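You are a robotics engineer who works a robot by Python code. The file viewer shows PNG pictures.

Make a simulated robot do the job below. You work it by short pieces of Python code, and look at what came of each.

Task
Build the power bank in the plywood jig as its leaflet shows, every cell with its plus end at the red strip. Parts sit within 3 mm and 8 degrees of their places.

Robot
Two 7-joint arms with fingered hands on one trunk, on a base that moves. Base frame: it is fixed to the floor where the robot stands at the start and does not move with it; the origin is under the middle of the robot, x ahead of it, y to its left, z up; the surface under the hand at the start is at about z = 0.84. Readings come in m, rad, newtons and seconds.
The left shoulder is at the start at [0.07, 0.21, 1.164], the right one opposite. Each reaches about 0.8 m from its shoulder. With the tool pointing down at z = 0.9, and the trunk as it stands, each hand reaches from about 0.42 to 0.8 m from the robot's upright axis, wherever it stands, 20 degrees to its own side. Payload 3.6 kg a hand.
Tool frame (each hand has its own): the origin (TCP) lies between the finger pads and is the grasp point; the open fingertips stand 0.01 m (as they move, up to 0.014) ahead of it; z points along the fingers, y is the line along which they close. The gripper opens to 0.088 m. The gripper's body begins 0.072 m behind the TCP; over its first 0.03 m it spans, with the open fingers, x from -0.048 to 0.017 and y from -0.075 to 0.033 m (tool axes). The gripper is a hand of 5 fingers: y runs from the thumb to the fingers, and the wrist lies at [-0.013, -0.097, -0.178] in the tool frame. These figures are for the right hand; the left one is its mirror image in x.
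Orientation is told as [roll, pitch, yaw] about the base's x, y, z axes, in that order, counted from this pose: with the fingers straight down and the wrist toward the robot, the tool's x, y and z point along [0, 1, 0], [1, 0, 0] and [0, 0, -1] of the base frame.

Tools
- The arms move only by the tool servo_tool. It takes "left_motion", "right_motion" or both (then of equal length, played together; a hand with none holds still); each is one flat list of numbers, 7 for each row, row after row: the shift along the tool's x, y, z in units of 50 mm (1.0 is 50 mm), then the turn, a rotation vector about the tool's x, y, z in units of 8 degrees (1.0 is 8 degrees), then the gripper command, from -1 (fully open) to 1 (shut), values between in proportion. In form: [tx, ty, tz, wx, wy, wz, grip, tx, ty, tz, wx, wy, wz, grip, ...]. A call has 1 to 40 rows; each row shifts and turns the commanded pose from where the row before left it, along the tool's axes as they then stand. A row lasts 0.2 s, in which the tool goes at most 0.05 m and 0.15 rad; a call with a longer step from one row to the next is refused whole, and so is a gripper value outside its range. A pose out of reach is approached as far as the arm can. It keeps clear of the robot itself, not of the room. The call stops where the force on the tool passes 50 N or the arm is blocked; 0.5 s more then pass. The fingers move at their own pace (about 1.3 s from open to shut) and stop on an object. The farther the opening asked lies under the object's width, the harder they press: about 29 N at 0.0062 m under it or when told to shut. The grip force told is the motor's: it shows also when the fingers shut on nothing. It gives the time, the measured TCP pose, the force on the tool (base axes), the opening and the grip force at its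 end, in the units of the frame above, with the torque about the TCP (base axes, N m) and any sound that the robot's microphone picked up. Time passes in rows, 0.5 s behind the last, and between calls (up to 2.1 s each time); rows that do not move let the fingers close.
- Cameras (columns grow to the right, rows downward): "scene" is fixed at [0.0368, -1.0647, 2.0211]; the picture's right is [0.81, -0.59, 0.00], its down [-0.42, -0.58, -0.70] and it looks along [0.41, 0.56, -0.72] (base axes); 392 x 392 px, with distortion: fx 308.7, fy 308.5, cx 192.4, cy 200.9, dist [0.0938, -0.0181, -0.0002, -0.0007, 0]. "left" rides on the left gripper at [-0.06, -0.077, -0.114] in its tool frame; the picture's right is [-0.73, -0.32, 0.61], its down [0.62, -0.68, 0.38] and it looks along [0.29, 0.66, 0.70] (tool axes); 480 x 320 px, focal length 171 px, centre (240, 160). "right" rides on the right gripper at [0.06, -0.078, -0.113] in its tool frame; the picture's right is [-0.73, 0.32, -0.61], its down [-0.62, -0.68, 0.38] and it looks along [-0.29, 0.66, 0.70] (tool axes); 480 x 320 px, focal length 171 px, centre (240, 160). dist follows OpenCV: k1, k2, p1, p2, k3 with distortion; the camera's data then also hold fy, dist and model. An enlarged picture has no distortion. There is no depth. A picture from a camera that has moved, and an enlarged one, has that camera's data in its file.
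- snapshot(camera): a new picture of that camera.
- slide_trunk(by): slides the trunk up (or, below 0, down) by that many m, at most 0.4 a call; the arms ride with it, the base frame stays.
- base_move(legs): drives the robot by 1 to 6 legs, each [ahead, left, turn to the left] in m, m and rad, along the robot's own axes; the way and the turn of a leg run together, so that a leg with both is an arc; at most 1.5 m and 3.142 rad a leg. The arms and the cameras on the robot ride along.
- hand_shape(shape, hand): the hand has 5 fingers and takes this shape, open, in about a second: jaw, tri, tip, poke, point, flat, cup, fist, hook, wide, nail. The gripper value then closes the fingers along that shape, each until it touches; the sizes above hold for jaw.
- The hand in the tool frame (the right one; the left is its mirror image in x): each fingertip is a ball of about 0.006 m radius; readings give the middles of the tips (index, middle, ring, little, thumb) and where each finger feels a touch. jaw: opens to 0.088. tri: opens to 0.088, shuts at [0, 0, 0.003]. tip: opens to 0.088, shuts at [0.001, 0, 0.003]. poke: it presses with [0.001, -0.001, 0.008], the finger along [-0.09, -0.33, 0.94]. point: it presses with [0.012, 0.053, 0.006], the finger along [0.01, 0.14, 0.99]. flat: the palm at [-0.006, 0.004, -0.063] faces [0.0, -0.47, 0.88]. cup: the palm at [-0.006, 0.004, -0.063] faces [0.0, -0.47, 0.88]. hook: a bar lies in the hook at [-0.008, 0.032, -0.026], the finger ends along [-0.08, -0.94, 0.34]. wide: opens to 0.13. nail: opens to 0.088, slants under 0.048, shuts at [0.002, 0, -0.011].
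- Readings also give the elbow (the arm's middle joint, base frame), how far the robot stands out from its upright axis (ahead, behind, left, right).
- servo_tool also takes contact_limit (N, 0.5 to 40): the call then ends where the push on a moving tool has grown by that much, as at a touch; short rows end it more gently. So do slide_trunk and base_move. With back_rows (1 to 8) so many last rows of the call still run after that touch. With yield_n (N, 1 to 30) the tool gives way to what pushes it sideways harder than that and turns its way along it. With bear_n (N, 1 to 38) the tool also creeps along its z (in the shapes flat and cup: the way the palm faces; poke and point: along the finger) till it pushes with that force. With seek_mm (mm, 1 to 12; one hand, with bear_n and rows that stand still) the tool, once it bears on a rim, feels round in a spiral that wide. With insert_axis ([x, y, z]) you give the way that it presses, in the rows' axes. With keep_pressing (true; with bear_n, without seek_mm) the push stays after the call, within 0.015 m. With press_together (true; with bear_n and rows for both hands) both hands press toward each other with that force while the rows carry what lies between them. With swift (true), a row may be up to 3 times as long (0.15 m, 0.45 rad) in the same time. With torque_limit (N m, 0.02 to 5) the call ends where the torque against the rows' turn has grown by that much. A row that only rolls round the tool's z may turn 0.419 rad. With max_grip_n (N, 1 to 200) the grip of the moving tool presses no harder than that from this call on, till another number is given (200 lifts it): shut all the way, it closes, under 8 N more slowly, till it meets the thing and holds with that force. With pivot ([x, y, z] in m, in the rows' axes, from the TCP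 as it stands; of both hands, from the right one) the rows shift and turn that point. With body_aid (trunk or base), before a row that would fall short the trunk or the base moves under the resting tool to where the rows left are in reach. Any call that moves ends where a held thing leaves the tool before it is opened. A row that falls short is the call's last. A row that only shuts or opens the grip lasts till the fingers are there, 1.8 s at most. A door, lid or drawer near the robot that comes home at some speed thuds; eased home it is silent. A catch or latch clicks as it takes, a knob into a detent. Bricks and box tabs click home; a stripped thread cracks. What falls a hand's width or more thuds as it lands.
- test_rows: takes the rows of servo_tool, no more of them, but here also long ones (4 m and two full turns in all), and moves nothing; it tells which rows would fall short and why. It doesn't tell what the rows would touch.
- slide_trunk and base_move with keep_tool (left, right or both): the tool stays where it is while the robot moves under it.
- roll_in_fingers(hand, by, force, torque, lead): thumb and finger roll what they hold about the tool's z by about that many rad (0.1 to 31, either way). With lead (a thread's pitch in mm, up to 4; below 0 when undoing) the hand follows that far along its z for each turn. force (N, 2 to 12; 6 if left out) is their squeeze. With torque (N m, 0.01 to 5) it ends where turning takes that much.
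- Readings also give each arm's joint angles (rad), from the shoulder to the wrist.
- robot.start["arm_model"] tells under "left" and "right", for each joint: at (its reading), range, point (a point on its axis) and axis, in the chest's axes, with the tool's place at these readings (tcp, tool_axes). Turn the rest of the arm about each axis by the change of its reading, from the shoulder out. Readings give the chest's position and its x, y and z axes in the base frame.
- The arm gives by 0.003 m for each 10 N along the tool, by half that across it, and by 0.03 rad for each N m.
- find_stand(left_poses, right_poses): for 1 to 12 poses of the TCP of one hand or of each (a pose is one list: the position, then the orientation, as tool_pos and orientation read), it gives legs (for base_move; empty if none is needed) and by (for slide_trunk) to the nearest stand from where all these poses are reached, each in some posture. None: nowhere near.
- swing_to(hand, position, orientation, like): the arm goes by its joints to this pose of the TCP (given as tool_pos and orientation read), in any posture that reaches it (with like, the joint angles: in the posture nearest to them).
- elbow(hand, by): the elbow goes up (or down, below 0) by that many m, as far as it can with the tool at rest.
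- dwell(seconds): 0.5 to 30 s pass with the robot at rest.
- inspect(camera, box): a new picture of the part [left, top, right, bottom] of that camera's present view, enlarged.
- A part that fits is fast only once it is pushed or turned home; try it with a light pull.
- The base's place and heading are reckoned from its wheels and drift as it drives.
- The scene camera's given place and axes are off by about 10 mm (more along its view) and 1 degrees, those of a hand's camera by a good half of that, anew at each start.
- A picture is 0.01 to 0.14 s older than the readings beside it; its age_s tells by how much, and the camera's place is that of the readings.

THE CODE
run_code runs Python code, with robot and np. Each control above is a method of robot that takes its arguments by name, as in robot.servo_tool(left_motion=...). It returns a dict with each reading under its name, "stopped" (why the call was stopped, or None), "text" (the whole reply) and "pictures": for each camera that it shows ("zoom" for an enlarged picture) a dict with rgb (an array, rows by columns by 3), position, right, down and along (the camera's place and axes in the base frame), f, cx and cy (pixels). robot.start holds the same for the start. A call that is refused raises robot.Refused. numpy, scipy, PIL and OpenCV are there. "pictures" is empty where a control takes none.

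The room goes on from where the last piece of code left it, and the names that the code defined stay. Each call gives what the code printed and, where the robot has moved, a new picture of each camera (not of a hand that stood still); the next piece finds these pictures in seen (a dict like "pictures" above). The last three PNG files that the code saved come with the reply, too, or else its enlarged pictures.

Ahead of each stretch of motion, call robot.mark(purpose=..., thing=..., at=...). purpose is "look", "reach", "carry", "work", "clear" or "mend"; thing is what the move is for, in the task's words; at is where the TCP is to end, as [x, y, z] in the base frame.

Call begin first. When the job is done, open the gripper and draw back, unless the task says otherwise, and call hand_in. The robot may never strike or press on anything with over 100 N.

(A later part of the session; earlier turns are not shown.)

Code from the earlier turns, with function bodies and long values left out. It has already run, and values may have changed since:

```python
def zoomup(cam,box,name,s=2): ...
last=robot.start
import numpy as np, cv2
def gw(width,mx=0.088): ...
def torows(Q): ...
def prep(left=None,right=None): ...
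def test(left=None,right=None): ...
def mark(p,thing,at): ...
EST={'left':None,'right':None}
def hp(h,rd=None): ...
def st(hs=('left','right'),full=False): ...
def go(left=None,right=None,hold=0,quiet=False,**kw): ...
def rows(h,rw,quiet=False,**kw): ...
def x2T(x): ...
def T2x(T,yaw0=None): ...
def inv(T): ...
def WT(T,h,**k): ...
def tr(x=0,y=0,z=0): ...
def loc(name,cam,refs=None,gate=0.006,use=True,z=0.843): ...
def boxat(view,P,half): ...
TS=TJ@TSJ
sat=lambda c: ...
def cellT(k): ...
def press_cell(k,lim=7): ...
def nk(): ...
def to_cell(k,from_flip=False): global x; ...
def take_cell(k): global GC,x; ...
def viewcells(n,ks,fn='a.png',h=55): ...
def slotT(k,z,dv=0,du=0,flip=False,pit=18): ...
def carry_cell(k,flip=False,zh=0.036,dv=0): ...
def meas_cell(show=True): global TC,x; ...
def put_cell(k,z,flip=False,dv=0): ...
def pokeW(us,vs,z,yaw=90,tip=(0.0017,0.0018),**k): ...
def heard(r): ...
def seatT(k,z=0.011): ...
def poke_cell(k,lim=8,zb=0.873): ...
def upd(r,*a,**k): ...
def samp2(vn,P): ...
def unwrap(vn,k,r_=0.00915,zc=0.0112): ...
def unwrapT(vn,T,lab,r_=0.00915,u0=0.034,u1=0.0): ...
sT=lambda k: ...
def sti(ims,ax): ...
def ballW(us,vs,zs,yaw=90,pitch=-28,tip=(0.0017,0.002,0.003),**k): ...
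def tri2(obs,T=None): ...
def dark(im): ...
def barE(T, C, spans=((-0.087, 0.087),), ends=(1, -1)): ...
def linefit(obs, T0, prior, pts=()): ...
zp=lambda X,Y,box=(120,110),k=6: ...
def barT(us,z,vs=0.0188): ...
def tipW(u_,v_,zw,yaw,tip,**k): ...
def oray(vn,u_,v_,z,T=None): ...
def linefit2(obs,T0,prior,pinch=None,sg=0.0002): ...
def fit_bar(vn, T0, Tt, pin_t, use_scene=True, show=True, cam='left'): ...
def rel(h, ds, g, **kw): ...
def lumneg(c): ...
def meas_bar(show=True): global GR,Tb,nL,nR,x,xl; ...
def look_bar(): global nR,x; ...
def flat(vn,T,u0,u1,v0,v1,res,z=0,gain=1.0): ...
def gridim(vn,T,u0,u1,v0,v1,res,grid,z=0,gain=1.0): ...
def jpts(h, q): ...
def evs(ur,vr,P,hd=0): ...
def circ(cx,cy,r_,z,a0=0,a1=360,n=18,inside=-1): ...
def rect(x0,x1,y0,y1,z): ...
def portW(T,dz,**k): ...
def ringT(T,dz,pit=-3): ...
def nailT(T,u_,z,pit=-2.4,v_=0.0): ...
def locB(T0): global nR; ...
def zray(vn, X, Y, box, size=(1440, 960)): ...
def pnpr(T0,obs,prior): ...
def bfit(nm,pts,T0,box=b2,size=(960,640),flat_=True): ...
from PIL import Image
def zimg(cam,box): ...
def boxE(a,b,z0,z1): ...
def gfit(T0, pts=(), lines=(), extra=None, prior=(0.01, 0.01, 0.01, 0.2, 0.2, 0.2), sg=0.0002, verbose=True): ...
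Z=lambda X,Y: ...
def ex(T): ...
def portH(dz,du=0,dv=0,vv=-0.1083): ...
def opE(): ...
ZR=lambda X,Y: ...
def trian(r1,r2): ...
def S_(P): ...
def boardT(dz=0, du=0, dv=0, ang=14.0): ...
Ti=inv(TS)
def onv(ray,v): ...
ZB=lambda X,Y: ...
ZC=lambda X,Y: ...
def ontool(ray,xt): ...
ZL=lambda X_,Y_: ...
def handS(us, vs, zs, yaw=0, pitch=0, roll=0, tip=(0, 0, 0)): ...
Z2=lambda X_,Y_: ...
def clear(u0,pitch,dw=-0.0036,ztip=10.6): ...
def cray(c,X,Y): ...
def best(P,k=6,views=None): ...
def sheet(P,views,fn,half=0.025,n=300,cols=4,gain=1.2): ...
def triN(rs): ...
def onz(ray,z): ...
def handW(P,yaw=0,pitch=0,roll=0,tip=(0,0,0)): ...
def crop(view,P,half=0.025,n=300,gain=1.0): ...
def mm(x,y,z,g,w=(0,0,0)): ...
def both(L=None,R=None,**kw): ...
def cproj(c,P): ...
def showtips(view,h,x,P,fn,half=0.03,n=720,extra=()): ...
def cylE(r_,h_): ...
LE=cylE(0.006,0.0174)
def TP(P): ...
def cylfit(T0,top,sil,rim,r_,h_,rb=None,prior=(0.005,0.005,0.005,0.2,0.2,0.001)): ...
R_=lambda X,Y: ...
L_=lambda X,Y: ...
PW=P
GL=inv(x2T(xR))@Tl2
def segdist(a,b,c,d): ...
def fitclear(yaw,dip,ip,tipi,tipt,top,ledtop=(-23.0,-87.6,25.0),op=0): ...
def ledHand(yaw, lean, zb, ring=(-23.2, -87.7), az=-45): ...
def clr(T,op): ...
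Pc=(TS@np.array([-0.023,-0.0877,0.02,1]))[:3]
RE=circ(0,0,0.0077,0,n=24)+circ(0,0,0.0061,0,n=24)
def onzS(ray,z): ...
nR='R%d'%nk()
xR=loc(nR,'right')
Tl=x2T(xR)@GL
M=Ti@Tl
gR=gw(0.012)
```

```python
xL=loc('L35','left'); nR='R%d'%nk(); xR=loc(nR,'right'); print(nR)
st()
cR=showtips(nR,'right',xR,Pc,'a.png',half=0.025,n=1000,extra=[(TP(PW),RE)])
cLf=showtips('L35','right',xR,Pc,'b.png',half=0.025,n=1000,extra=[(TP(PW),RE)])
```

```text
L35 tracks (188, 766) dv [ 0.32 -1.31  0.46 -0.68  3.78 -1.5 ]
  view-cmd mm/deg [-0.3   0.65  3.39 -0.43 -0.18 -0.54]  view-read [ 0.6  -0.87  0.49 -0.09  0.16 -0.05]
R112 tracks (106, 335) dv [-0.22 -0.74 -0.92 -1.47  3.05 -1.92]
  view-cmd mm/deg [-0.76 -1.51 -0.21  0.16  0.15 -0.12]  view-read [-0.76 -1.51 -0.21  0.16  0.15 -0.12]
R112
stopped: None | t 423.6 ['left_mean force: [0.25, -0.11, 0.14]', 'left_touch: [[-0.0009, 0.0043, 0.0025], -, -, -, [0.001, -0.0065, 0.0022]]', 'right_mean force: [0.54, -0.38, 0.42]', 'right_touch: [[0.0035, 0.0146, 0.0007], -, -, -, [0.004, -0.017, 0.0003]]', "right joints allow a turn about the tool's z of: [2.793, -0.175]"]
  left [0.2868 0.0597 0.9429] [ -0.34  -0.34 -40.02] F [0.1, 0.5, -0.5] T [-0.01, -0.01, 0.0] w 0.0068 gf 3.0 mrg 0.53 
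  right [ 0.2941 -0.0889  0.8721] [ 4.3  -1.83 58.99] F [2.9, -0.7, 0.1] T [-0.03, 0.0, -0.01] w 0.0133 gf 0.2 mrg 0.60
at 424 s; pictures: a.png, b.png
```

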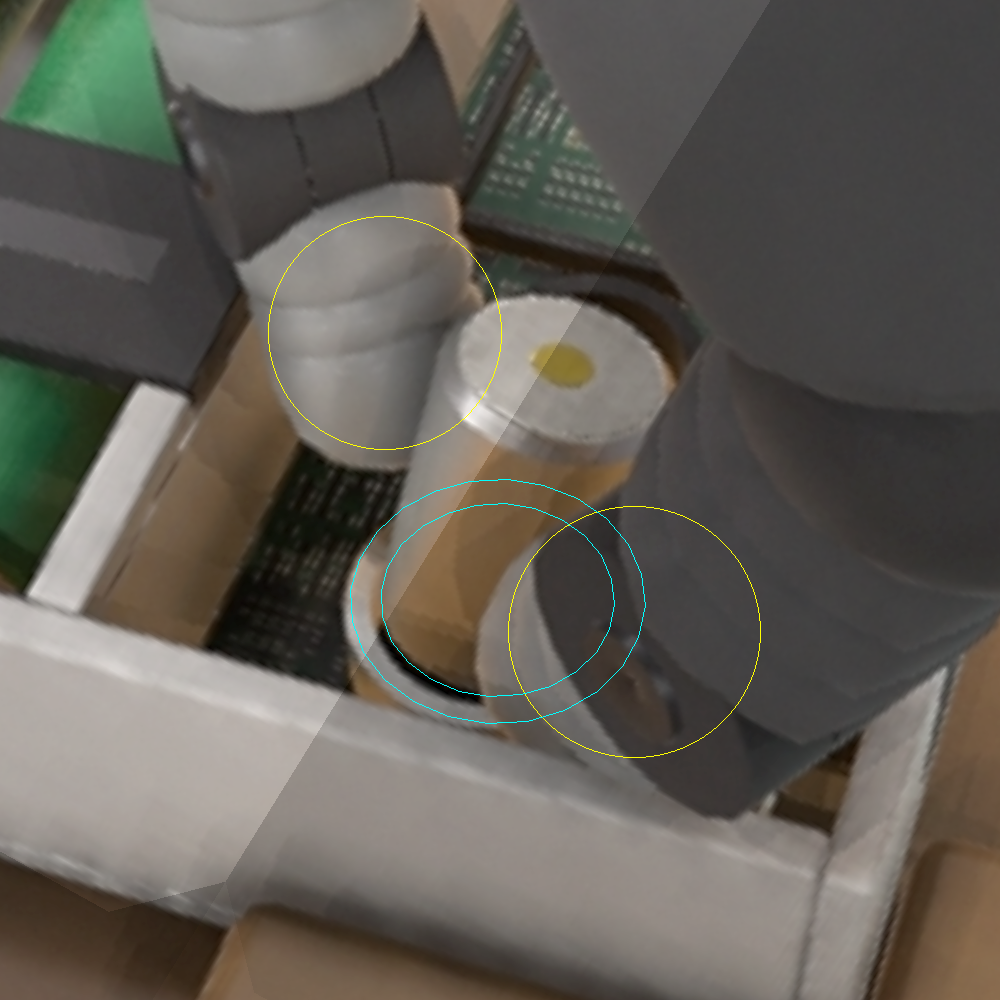

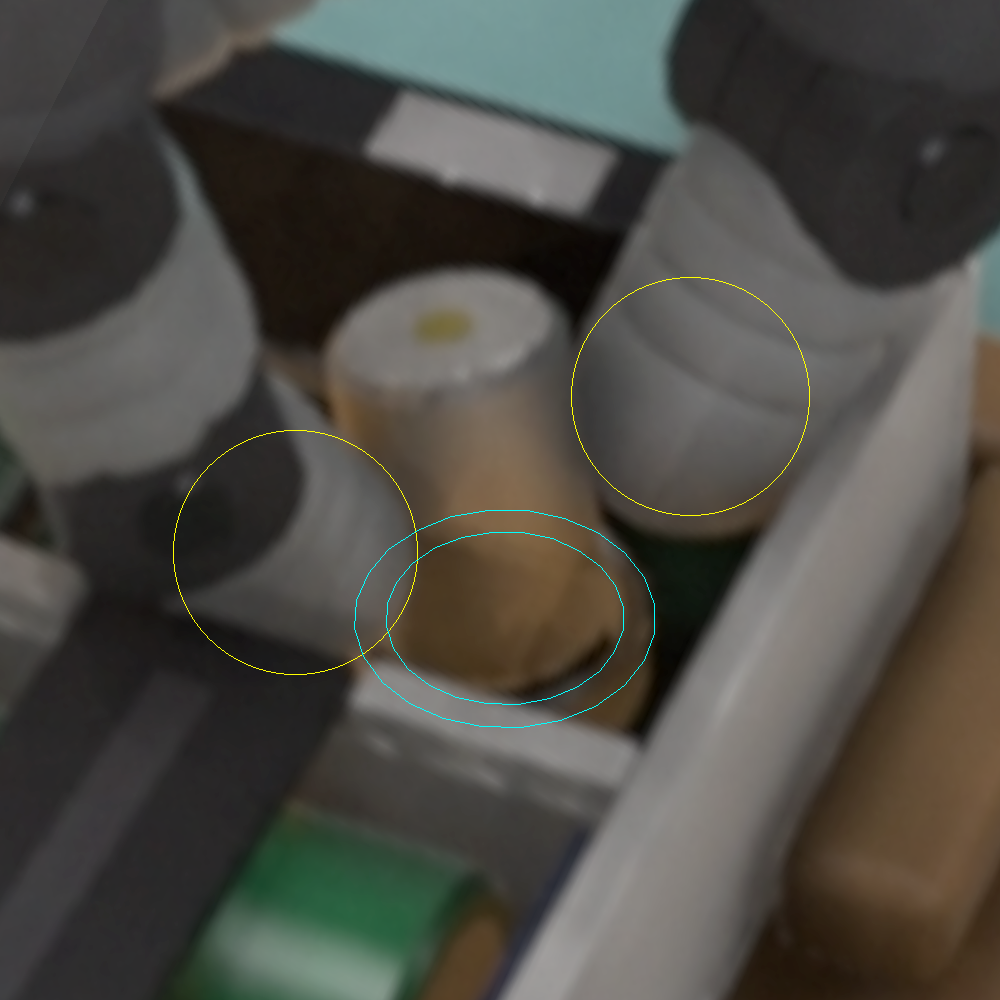

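```python
Tl3=cylfit(Tl,[R_(562,365),L_(443,326)],[R_(437,370),R_(400,500),R_(384,580),L_(572,350),L_(605,515),L_(335,410)],[L_(490,683),L_(420,660),L_(600,635),L_(550,670),R_(400,650),R_(450,680)],0.006,0.0174,0.0056,prior=(0.01,0.01,0.01,0.6,0.6,0.001))
M=Ti@Tl3; print('tilt',np.degrees(np.arccos(M[2,2])),'az',np.degrees(np.arctan2(M[1,2],M[0,2])))
print(np.round(inv(x2T(xR))@Tl3,4)); print(last['right_fingertips'])
cR=showtips(nR,'right',xR,Pc,'a.png',half=0.025,n=1000,extra=[(Tl3,LE)])
cLf=showtips('L35','right',xR,Pc,'b.png',half=0.025,n=1000,extra=[(Tl3,LE)])
```

```text
pt res [0.68 0.42] line res [] extra [-0.4  0.6 -0.4 -0.5 -1.4  1.2 -1.1 -1.1 -1.8 -1.4  2.7  2.1]
 sd [0.17 0.11 0.14 0.77 0.91 0.06]
top [-19.21 -89.85  28.12] bottom [-23.75 -87.64  11.47] axis [ 0.261 -0.127  0.957]
tilt 16.86860609863295 az -25.923296354529036
[[ 0.9778 -0.0117 -0.209  -0.0031]
 [ 0.0117 -0.9938  0.1105 -0.0003]
 [-0.209  -0.1105 -0.9716 -0.0043]
 [ 0.      0.      0.      1.    ]]
[[0.0011, 0.0098, 0.003], [-0.0073, -0.0026, -0.0493], [-0.0213, -0.0029, -0.0548], [-0.0313, -0.005, -0.059], [-0.0003, -0.0125, 0.0019]]
at 424 s; pictures: a.png, b.png
```

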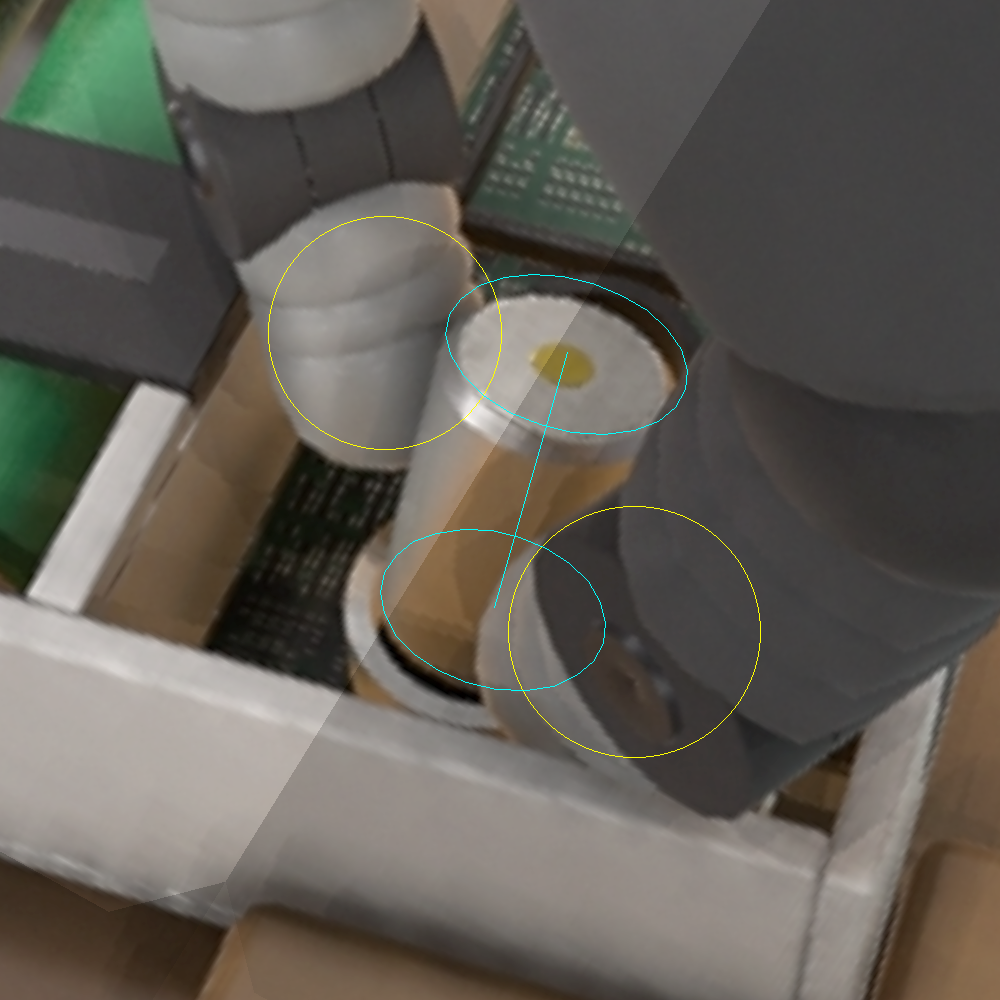

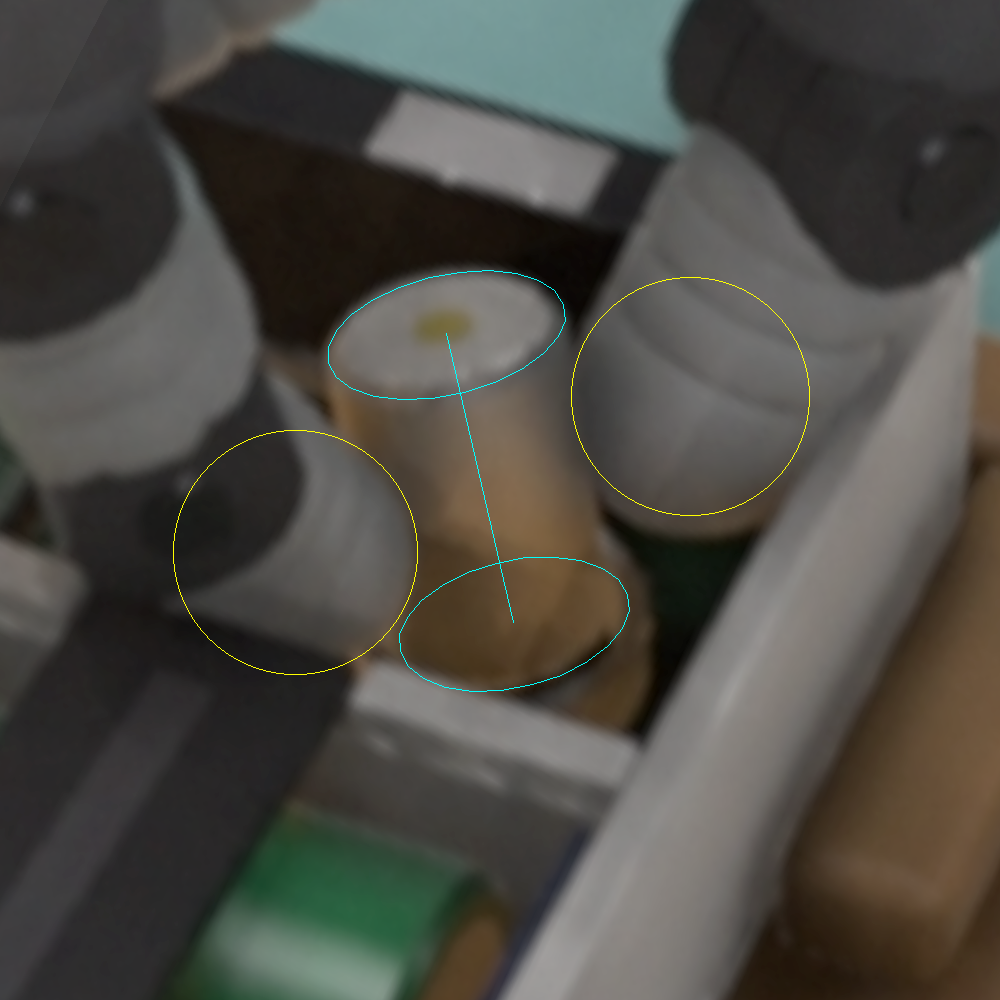

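```python
def alignHand(axis,P,yaw,tip):
    # shell-frame hand pose: tool -z along 'axis', pinch direction near 'yaw', tool point 'tip' at P
    z=-np.array(axis)/np.linalg.norm(axis); y=np.array([np.cos(np.radians(yaw)),np.sin(np.radians(yaw)),0]); y=y-z*(y@z); y/=np.linalg.norm(y); x=np.cross(y,z)
    T=np.eye(4); T[:3,:3]=np.c_[x,y,z]; T[:3,3]=np.array(P)-T[:3,:3]@np.array(tip); return T
M=Ti@Tl3; ax=M[:3,2]
ax2=ax+0.05*np.array([0.75,-0.66,0]); ax2/=np.linalg.norm(ax2)
Hn=alignHand(ax2,M[:3,3]-0.0038*ax,49,(0.0002,-0.0010,0.0032))
print(np.round(Hn,4), clr(Hn,3.0+2.5), np.degrees(T2x(TS@Hn)[3:]))
for p_ in [(-9,22,-24),(-16,22,-24),(-30,22,-30),(-42,20,-35)]: print(np.round(Hn[:3,:3]@np.array(p_)+Hn[:3,3]*1000,1))
EST['right']=xR
H0=x2T(xR); H0[2,3]+=0.0038
gR=gw(0.018)
Rw=[WT(H0,'right',g=gw(0.015),v=0.002,b=0.001),WT(TS@Hn,'right',g=gR,v=0.002,b=0.001,w=0.07)]
t_=test(right=Rw); print(np.round(torows(prep(right=Rw)['right']),3))
```

```text
[[-0.7134  0.636  -0.294  -0.0185]
 [ 0.6202  0.7685  0.1575 -0.0892]
 [ 0.3261 -0.07   -0.9427  0.0274]
 [ 0.      0.      0.      1.    ]] (-0.4, 2.2) [19.359   4.249  60.8702]
[  9.  -81.7  45.5]
[ 14.  -86.   43.2]
[ 25.7 -95.6  44.3]
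[  34.5 -105.4   45.3]
rows 8 every row is in reach
right fingertips at the last pose, as now bent (base frame): [[0.303, -0.071, 0.873], [0.322, -0.089, 0.92], [0.335, -0.097, 0.921], [0.344, -0.103, 0.922], [0.294, -0.092, 0.875]]
[[ 0.001  0.    -0.012  0.     0.     0.     0.716]
 [ 0.003  0.001 -0.033  0.     0.     0.     0.687]
 [-0.001  0.001 -0.03   0.034  0.083 -0.008  0.656]
 [-0.016  0.002  0.001  0.172  0.418 -0.036  0.641]
 [-0.016  0.002  0.     0.174  0.418 -0.026  0.625]
 [-0.016  0.002 -0.001  0.176  0.417 -0.016  0.61 ]
 [-0.015  0.002 -0.002  0.162  0.383 -0.006  0.596]
 [-0.005  0.001 -0.001  0.059  0.139  0.     0.591]]
at 424 s; pictures: scene
```

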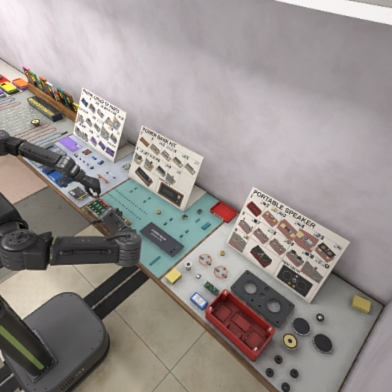

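```python
mark('mend','white LED',(TS@Hn)[:3,3])
gR=gw(0.0155)
rw=torows(prep(right=Rw)['right']); rw[:2,6]=gw(0.012); rw[2:,6]=gR
r=rows('right',rw)
xL=loc('L36','left'); nR='R%d'%nk(); xR=loc(nR,'right'); print(nR)
print(np.round(inv(x2T(xR))@Tl3,4)); print(last['right_fingertips'])
cR=showtips(nR,'right',xR,Pc,'a.png',half=0.025,n=1000,extra=[(Tl3,LE)])
cLf=showtips('L36','right',xR,Pc,'b.png',half=0.025,n=1000,extra=[(Tl3,LE)])
```

```text
stopped: None | t 425.7 ['right_touch: [[0.0038, 0.0191, 0.0046], -, -, -, [0.0033, -0.0214, 0.0047]]', "right joints allow a turn about the tool's z of: [0.0, -1.222]"]
  right [ 0.2952 -0.0917  0.8753] [19.6   4.24 61.68] F [3.8, -0.6, -2.7] T [0.0, -0.03, 0.02] w 0.0168 gf 0.0 mrg 0.48 
L36 tracks (162, 883) dv [ 0.36 -1.34  0.43 -0.51  3.43 -1.41]
  view-cmd mm/deg [-0.3   0.37  3.33 -0.42 -0.18 -0.56]  view-read [ 0.5  -0.95  0.43 -0.08  0.16 -0.07]
R113 tracks (63, 309) dv [-0.47 -0.6  -1.68 -2.03  1.08 -1.03]
  view-cmd mm/deg [ 0.14 -1.15 -1.04  0.01  0.03 -0.18]  view-read [ 0.14 -1.15 -1.04  0.01  0.03 -0.18]
R113
[[ 0.9984  0.026   0.0506  0.0002]
 [ 0.0261 -0.9997 -0.0019  0.0004]
 [ 0.0505  0.0032 -0.9987 -0.0017]
 [ 0.      0.      0.      1.    ]]
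[[0.0008, 0.0116, 0.0041], [-0.0073, -0.0026, -0.0493], [-0.0213, -0.0029, -0.0548], [-0.0313, -0.005, -0.059], [-0.0002, -0.0157, 0.0026]]
at 426 s; pictures: scene, right, a.png, b.png
```

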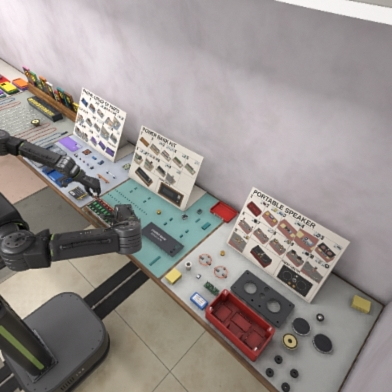

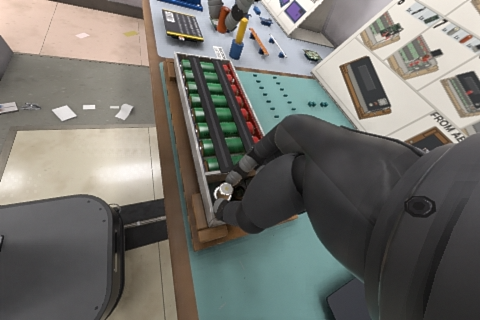

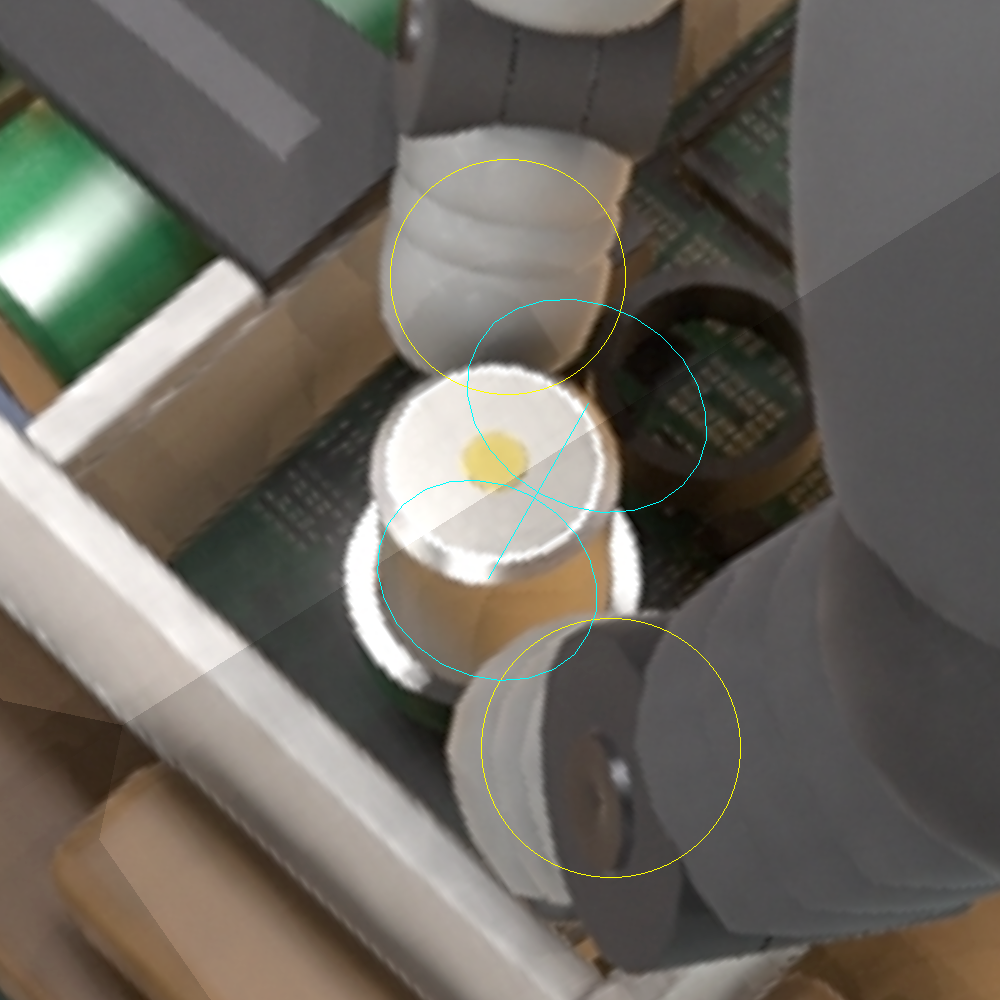

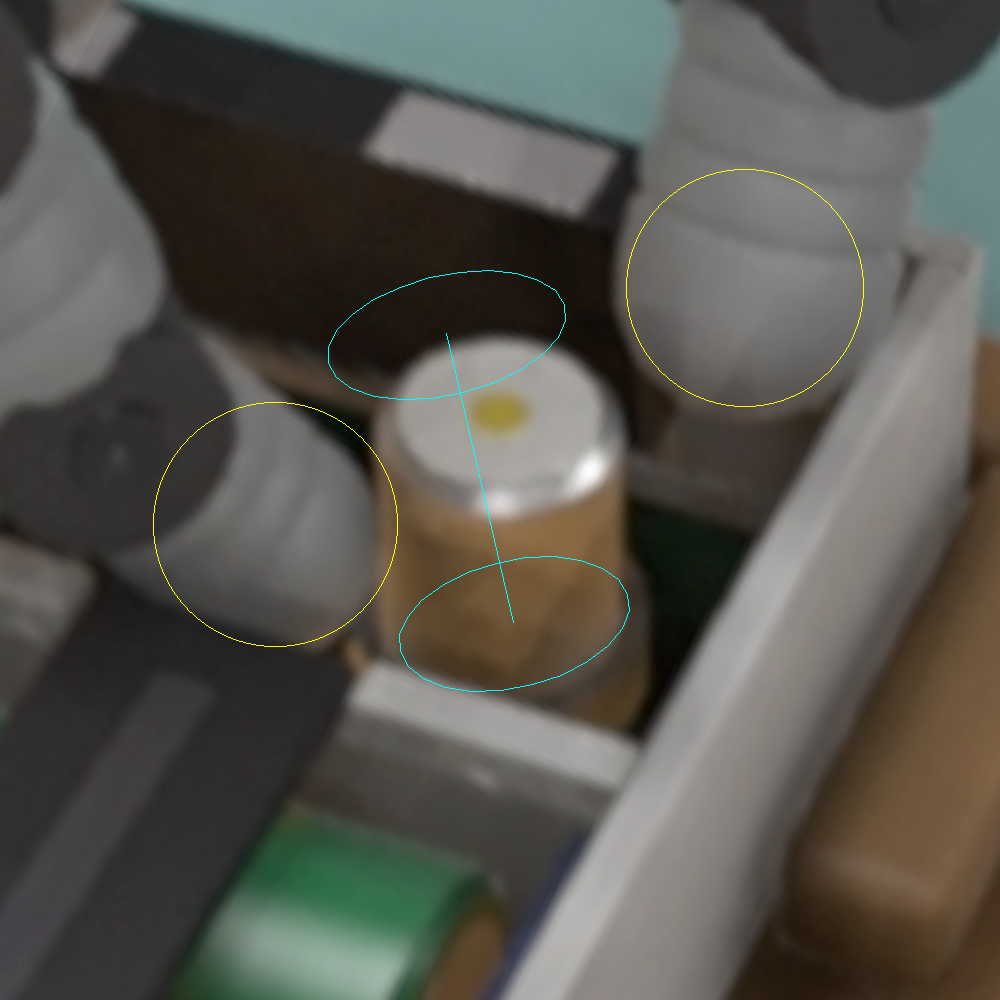

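```python
P,e=triN([R_(495,461),L_(499,412)]); print('LED top',S_(P),e); PLs=P; q=S_(P)/1000
EST['right']=xR
pressR=np.array([0.0008,0.0020,0.0095])
H0=x2T(xR); H0[2,3]+=0.011
Hp=handS(q[0],q[1],q[2]+0.004,45,0,4,pressR)
Rw=[WT(H0,'right',g=gR,v=0.005,b=0.002),WT(Hp,'right',g=1,v=0.003,b=0.001,w=0.08)]
rw=torows(prep(right=Rw)['right']); print(np.round(rw,2)); print(S_(H0[:3,3]),S_(Hp[:3,3]))
```

```text
LED top [-23.26 -87.91  25.77] [0.39 0.39]
[[ 0.01 -0.   -0.03  0.    0.    0.    0.65]
 [ 0.03 -0.01 -0.08 -0.    0.   -0.    0.65]
 [ 0.03 -0.01 -0.09 -0.   -0.01  0.    0.65]
 [ 0.02 -0.01 -0.02 -0.15 -0.38  0.11  0.72]
 [ 0.01 -0.01 -0.   -0.17 -0.47  0.15  0.81]
 [ 0.01 -0.01 -0.01 -0.16 -0.47  0.16  0.89]
 [ 0.01 -0.01 -0.01 -0.14 -0.43  0.15  0.97]
 [ 0.   -0.   -0.   -0.05 -0.16  0.06  1.  ]]
[-19.91 -90.03  37.45] [-23.7  -90.36  39.19]
at 426 s; pictures: none, as the robot has not moved
```

```python
mark('work','white LED',handS(q[0],q[1],q[2],45,0,4,pressR)[:3,3])
r=go(right=Rw,max_grip_n=8.5)
nR='R%d'%nk(); xR=loc(nR,'right'); print(nR, S_((x2T(xR)@np.r_[pressR,1])[:3]), last['right_fingertips'])
cLf=showtips('L36','right',xR,Pc,'b.png',half=0.025,n=600)
zoomup('left',boxat('L36',Pc,18),'b.png',2)
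```

```text
stopped: None | t 427.9 ["right joints allow a turn about the tool's z of: [2.618, -0.175]"]
  right [ 0.2916 -0.0916  0.8888] [ 3.67 -0.23 55.15] F [-0.9, -0.2, 0.1] T [0.02, 0.0, 0.0] w 0.0 gf 8.6 mrg 0.52 
  err mm/deg right [-0.09  2.23  1.78 -0.33 -0.23 -0.32]
R114 tracks (132, 647) dv [ 1.9  -0.15 -0.76 -0.24  3.58 -0.72]
  view-cmd mm/deg [-0.17  1.44  2.02 -0.17 -0.07 -0.39]  view-read [-0.08 -0.79  0.24  0.16  0.16 -0.07]
R114 [-23.14 -86.48  31.79] [[0.0016, 0.0031, 0.0024], [-0.0064, -0.0031, -0.0411], [-0.0211, -0.0059, -0.0481], [-0.0304, -0.0064, -0.0527], [-0.0009, -0.0052, 0.002]]
at 428 s; pictures: scene, right, b.png
```

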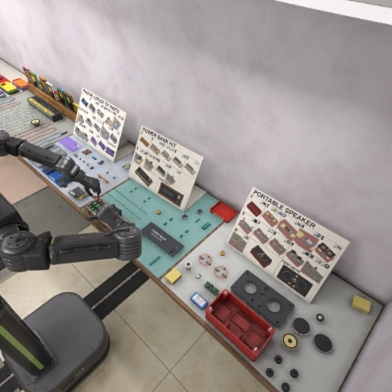

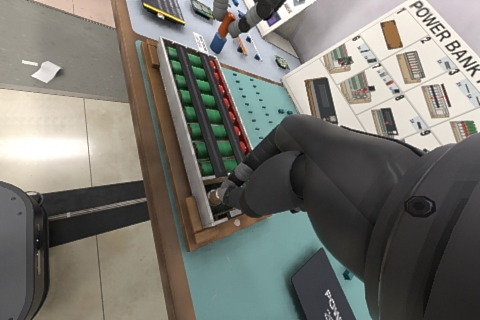

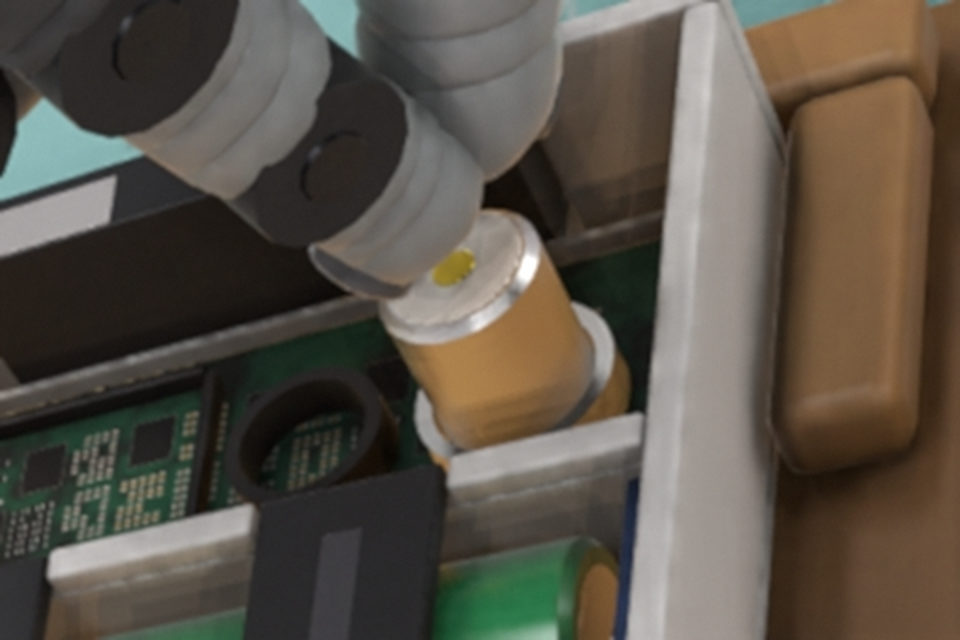

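```python
EST['right']=xR
r=rel('right',[(-1.0,-2.0,-2.5),(0,0,-3),(0,0,-2),(0,0,-1.5),(0,0,-1.5),(0,0,-1.5),(0,0,-1)],1,contact_limit=7)
zoomup('left',boxat('L36',Pc,18),'b.png',2)
```

```text
>>> HEARD 429.5 ['heard: snap, pop']
stopped: stopped in row 6 (right hand): the force on the tool changed by as much as was asked; the commanded pose now lies on the row's line, as far along as the tool got | t 429.5 ['heard: snap, pop', "right joints allow a turn about the tool's z of: [2.618, -0.175]", "stopped in row 6 (right hand): the force on the tool changed by as much as was asked; the commanded pose now lies on the row's line, as far along as the tool got"]
  right [ 0.2907 -0.0943  0.8853] [ 3.67 -0.23 55.15] F [0.2, -0.1, 0.2] T [0.02, -0.01, -0.01] w 0.0 gf 8.1 mrg 0.52
at 430 s; pictures: scene, right, b.png
```

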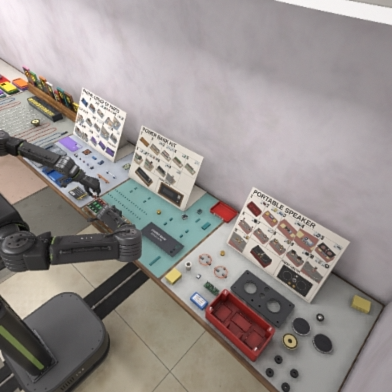

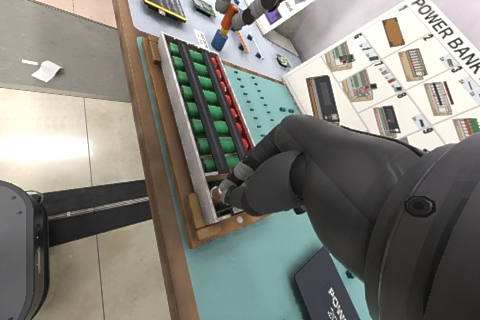

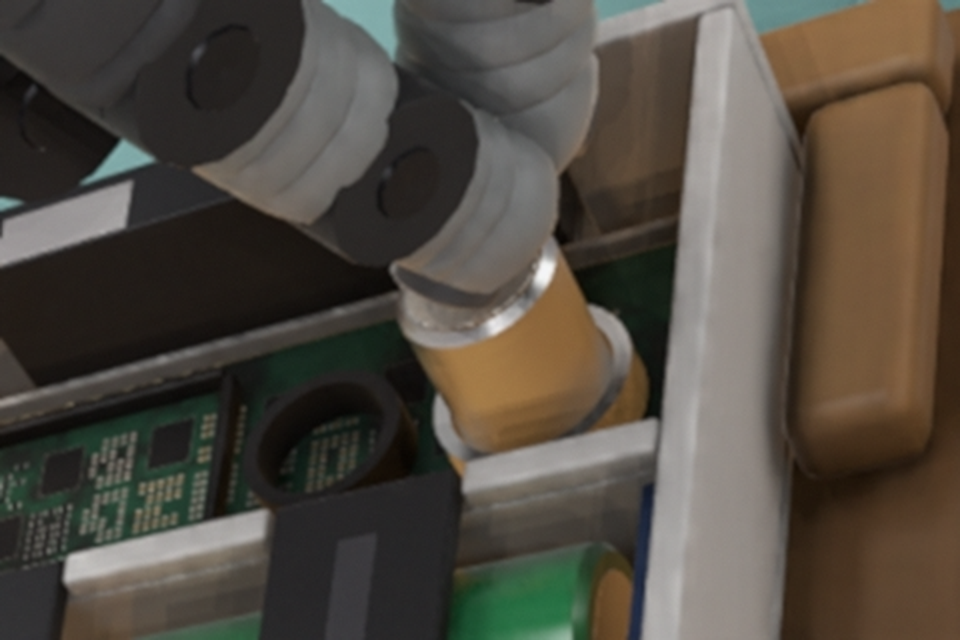

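```python
print(r['text'])
xL=loc('L37','left'); nR='R%d'%nk(); xR=loc(nR,'right')
TbS=TS@tr(-0.0007,-0.0877,0.0075)
a=crop('L36',Pc,0.04,700,1.3)[0]; b=crop('L37',Pc,0.04,700,1.3)[0]
Image.fromarray(np.hstack([a,b])).save('a.png')
cR=showtips(nR,'right',xR,Pc,'b.png',half=0.025,n=800,extra=[(TP(PLs),LE)])
```

```text
time_s: 429.5
left_tool_pos: [0.2846, 0.0696, 0.9445]
left_orientation: [0.001, -0.009, -0.643]
left_ft_force: [-0.5, -0.3, 0.1]
left_wrist_torque: [0.0, 0.01, 0.02]
left_width: 0.0071
left_finger_force: 3.2
left_shape: tip
left_fingertips: [[-0.0023, 0.0078, 0.0032], [0.007, -0.0031, -0.0457], [0.0208, -0.005, -0.0513], [0.0311, -0.0044, -0.0568], [-0.0002, -0.0115, 0.0013]]
left_touch: [[0.0003, 0.0037, 0.0031], -, -, -, [0.0001, -0.006, 0.002]]
left_joint angles: [1.311, 0.904, -1.649, 2.011, 1.072, -0.731, 0.387]
left_elbow: [0.0018, 0.381, 1.171]
right_tool_pos: [0.2962, -0.0839, 0.8853]
right_orientation: [0.064, -0.004, 1.01]
right_ft_force: [0.2, -0.1, 0.2]
right_wrist_torque: [0.02, -0.01, -0.01]
right_width: 0.0
right_finger_force: 8.1
right_shape: tip
right_fingertips: [[0.0031, 0.0024, 0.0028], [-0.0072, -0.0029, -0.0487], [-0.0208, -0.004, -0.0547], [-0.0316, -0.0049, -0.0596], [-0.0024, -0.0047, 0.0019]]
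right_joint angles: [1.445, 0.705, -1.991, 1.991, 0.745, -0.668, 0.934]
right_elbow: [0.2332, -0.4104, 1.1894]
right joints allow a turn about the tool's z of: [2.618, -0.175]
trunk travel left (down, up): [-0.767, 0.173]
robot x, y, heading: [-0.1651, -0.1033, 0.23]
stands out: [0.53, 0.267, 0.459, 0.5]
chest position: [-0.1513, -0.1426, 1.2348]
chest axes: [[0.9732, 0.2299, -0.0041], [-0.2296, 0.9727, 0.0341], [0.0118, -0.0322, 0.9994]]
heard: snap, pop
stopped in row 6 (right hand): the force on the tool changed by as much as was asked; the commanded pose now lies on the row's line, as far along as the tool got
L37 tracks (182, 1110) dv [-0.63 -1.74  0.06  0.82  3.66  0.19]
  view-cmd mm/deg [-1.27  0.64  4.89 -0.05 -0.35 -0.16]  view-read [ 0.03 -0.8   0.39 -0.11  0.17 -0.13]
R115 tracks (143, 777) dv [ 0.62 -0.1  -0.22  0.13  1.59 -3.26]
  view-cmd mm/deg [ 0.06 -0.28 -0.84  0.18  0.1  -0.09]  view-read [ 0.06 -0.28 -0.84  0.18  0.1  -0.09]
at 430 s; pictures: a.png, b.png
```

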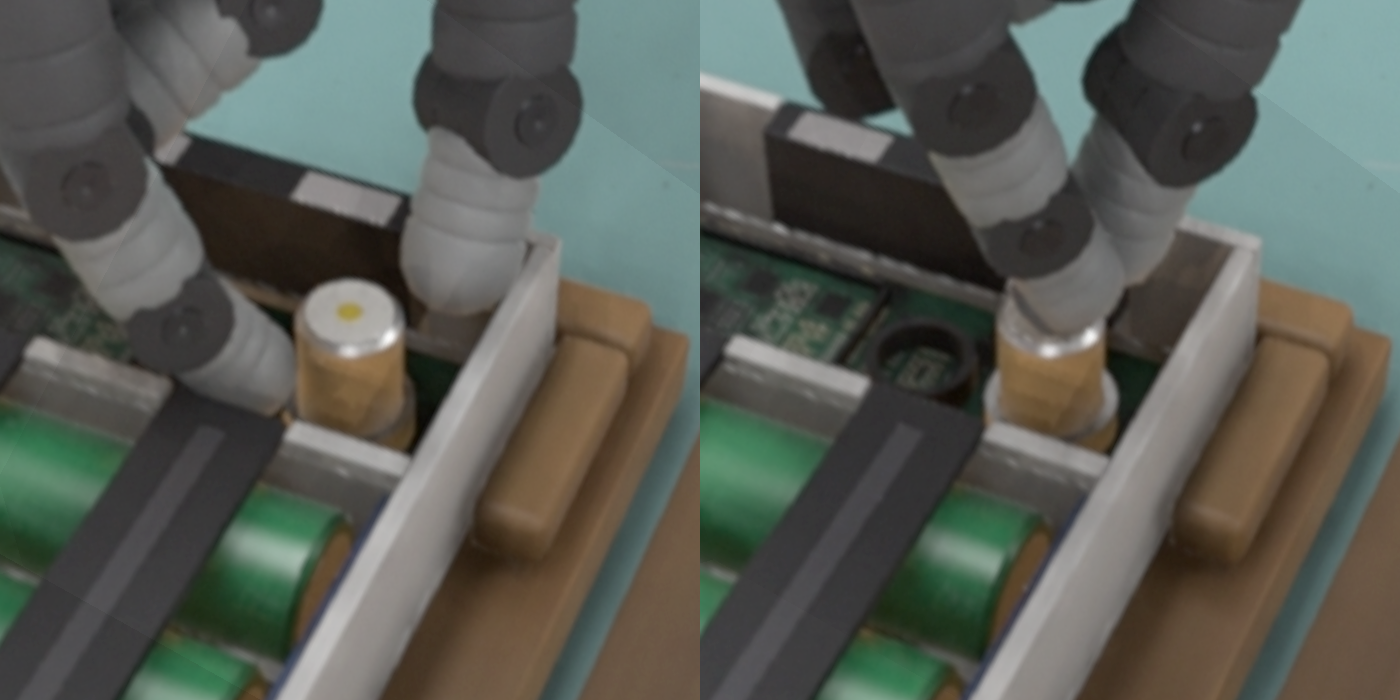

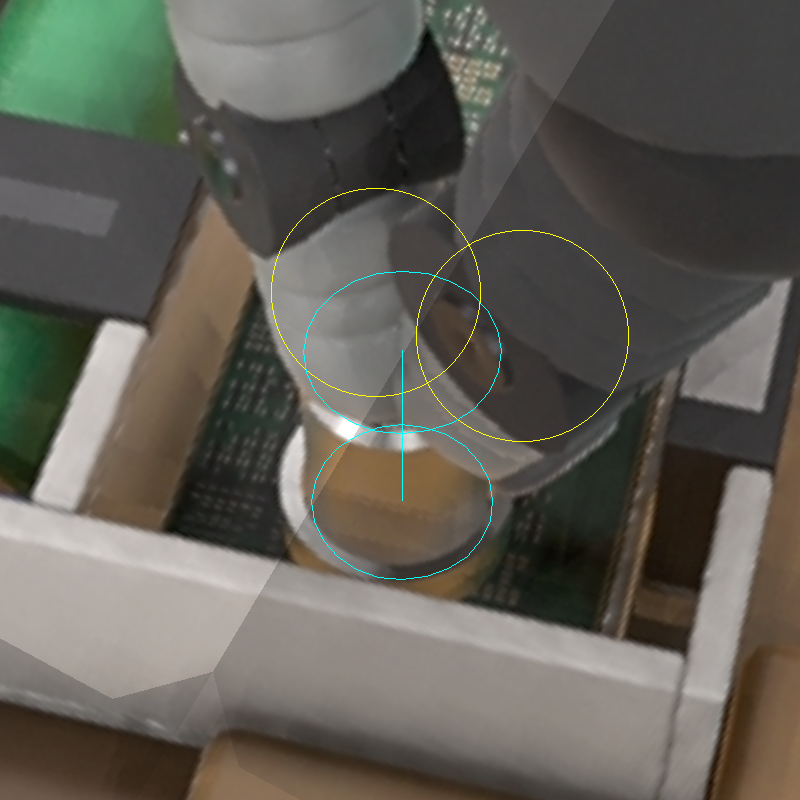

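```python
EST['right']=xR
pl=(inv(x2T(xR))@np.r_[PLs,1])[:3]*1000; print('LED top in hand',np.round(pl,1))
dx=pl[0]-2.3; dy=pl[1]-5.0; print(dx,dy)
mark('work','white LED',hp('right')[:3]-[0,0,0.004])
r=rows('right',[mm(dx,dy,0.3,1),mm(0,0,0.8,1),mm(0,0,0.7,1),mm(0,0,0.6,1),mm(0,0,0.5,1),mm(0,0,0.5,1)],max_grip_n=3,contact_limit=2.5)
nR='R%d'%nk(); xR=loc(nR,'right'); print('LED top in hand',np.round((inv(x2T(xR))@np.r_[PLs,1])[:3]*1000,1),last['right_fingertips'])
zoomup('left',boxat('L37',Pc,18),'b.png',2)
```

```text
LED top in hand [ 0.4  3.1 10.9]
-1.9184320948566513 -1.930117044169395
stopped: stopped in row 6 (right hand): the force on the tool changed by as much as was asked; the commanded pose now lies on the row's line, as far along as the tool got | t 431.1 ["right joints allow a turn about the tool's z of: [2.618, -0.175]", "stopped in row 6 (right hand): the force on the tool changed by as much as was asked; the commanded pose now lies on the row's line, as far along as the tool got"]
  right [ 0.2914 -0.0958  0.8848] [ 3.67 -0.23 55.15] F [-0.3, 0.6, 0.7] T [-0.02, -0.02, 0.01] w 0.0 gf 3.5 mrg 0.52 
R116 tracks (148, 810) dv [-0.5   0.05 -0.99 -0.51  3.44 -1.53]
  view-cmd mm/deg [-1.38 -1.56 -0.4   0.16  0.09 -0.1 ]  view-read [-1.38 -1.56 -0.4   0.16  0.09 -0.1 ]
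LED top in hand [ 1.4  5.8 10.9] [[0.0016, 0.0043, 0.004], [-0.0072, -0.0025, -0.0421], [-0.0212, -0.0054, -0.049], [-0.0301, -0.0067, -0.0552], [-0.0018, -0.0037, 0.0032]]
at 431 s; pictures: scene, b.png
```

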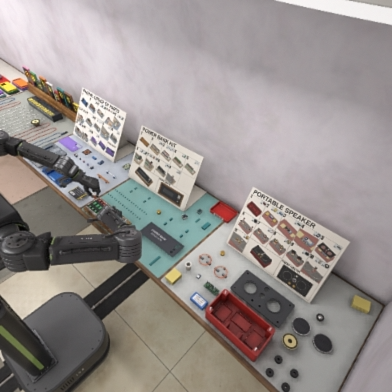

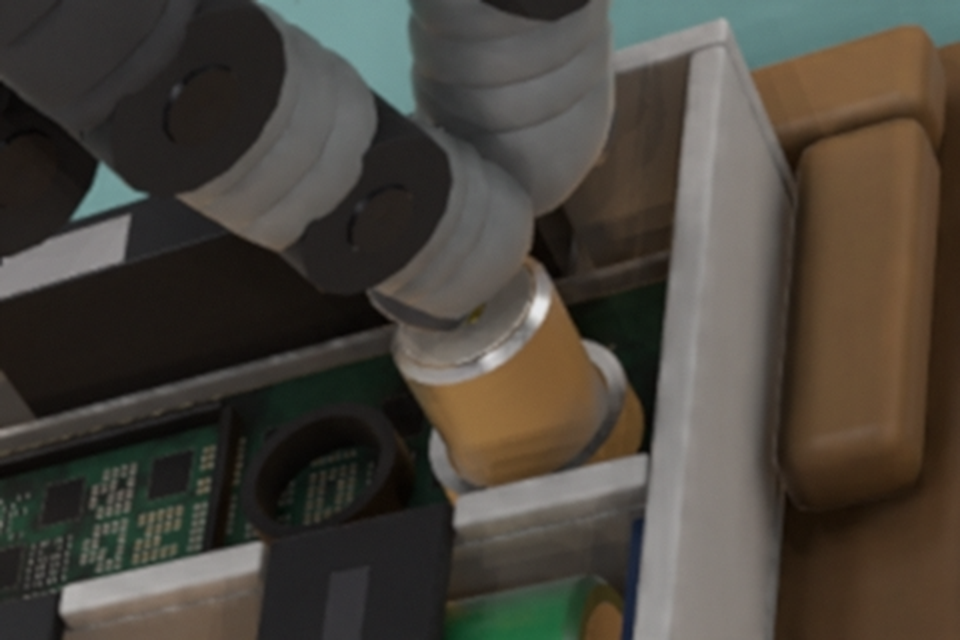

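```python
EST['right']=xR
r=rel('right',[(0,0,-1.0),(0,0,-0.8),(0,0,-0.7),(0,0,-0.6),(0,0,-0.5)],1,contact_limit=8)
zoomup('left',boxat('L37',Pc,18),'b.png',2)
```

```text
stopped: None | t 432.8 ['right_touch: [[0.0019, 0.0043, 0.0071], -, -, -, -]', "right joints allow a turn about the tool's z of: [2.618, -0.175]"]
  right [ 0.2908 -0.0966  0.8836] [ 3.67 -0.4  55.09] F [-0.3, 0.5, 4.9] T [0.02, 0.02, 0.0] w 0.0 gf 3.3 mrg 0.53
at 433 s; pictures: scene, b.png
```

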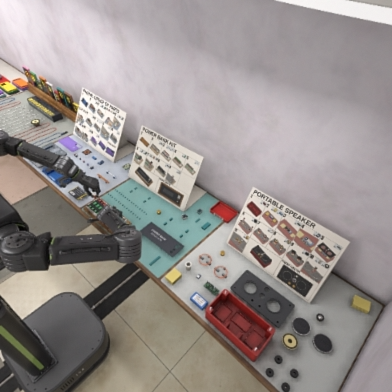

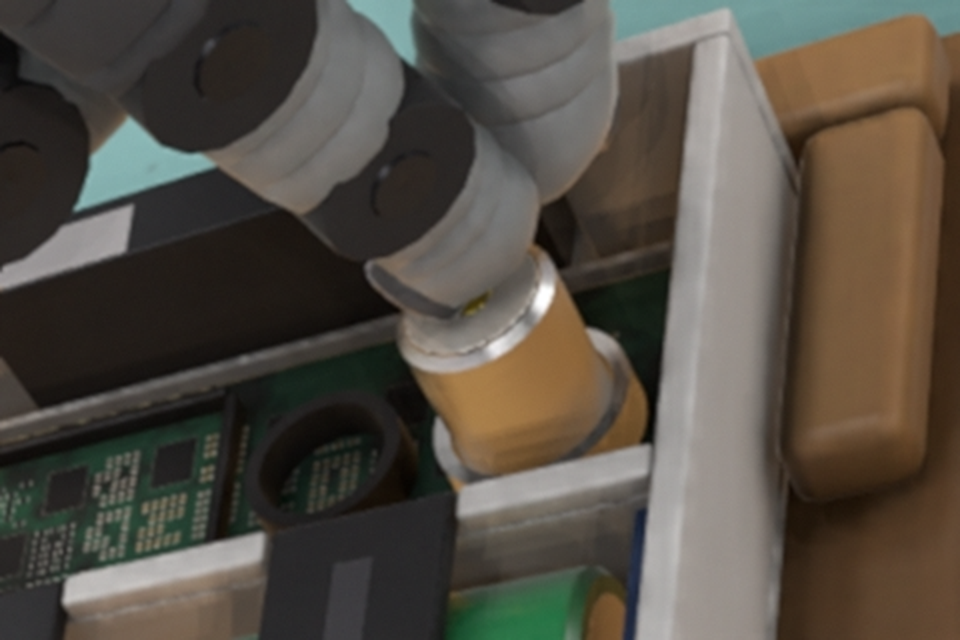

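```python
r=rows('right',[mm(0,0,0.4,1),mm(0,0,0.4,1),mm(0,0,0.2,1)])
```

```text
stopped: None | t 436.1 ['right_touch: [[0.0034, 0.0034, 0.0074], -, -, -, -]', "right joints allow a turn about the tool's z of: [2.618, -0.175]"]
  right [ 0.2921 -0.0964  0.884 ] [ 3.67 -0.4  55.09] F [-0.2, -0.2, 6.3] T [0.06, 0.01, -0.02] w 0.0 gf 3.0 mrg 0.53
at 436 s; pictures: scene
```

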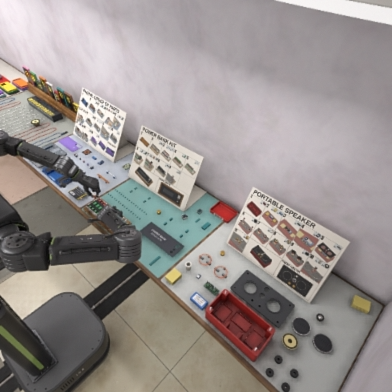

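```python
r=rows('right',[mm(0,0,0.5,1),mm(0,0,0.5,1),mm(0,0,0.3,1)])
```

```text
stopped: None | t 438.8 ['right_touch: [[0.0027, 0.0032, 0.0069], -, -, -, -]', "right joints allow a turn about the tool's z of: [2.618, -0.175]"]
  right [ 0.2918 -0.0962  0.8836] [ 3.67 -0.4  55.09] F [1.7, 0.4, 6.5] T [0.03, -0.02, -0.01] w 0.0 gf 2.8 mrg 0.53
at 439 s; pictures: scene
```

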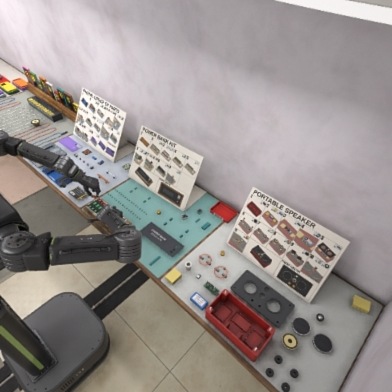

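```python
r=rows('right',[mm(0,0,0,1)]*4,bear_n=10)
print(last['right_fingertips'])
zoomup('left',boxat('L37',Pc,18),'b.png',2)
```

```text
stopped: None | t 442.4 ['right_mean force: [1.83, -0.24, 9.41]', 'right_touch: [[0.0032, 0.0027, 0.0067], -, -, -, -]', "right joints allow a turn about the tool's z of: [2.618, -0.175]"]
  right [ 0.2908 -0.0948  0.8839] [ 3.67 -0.46 55.09] F [2.6, -1.1, 11.4] T [0.08, 0.0, -0.02] w 0.0 gf 2.8 mrg 0.53 
[[0.002, 0.0013, 0.0028], [-0.0061, -0.0027, -0.0421], [-0.0207, -0.0061, -0.0488], [-0.0312, -0.007, -0.0541], [-0.002, -0.0066, 0.0034]]
at 442 s; pictures: scene, b.png
```

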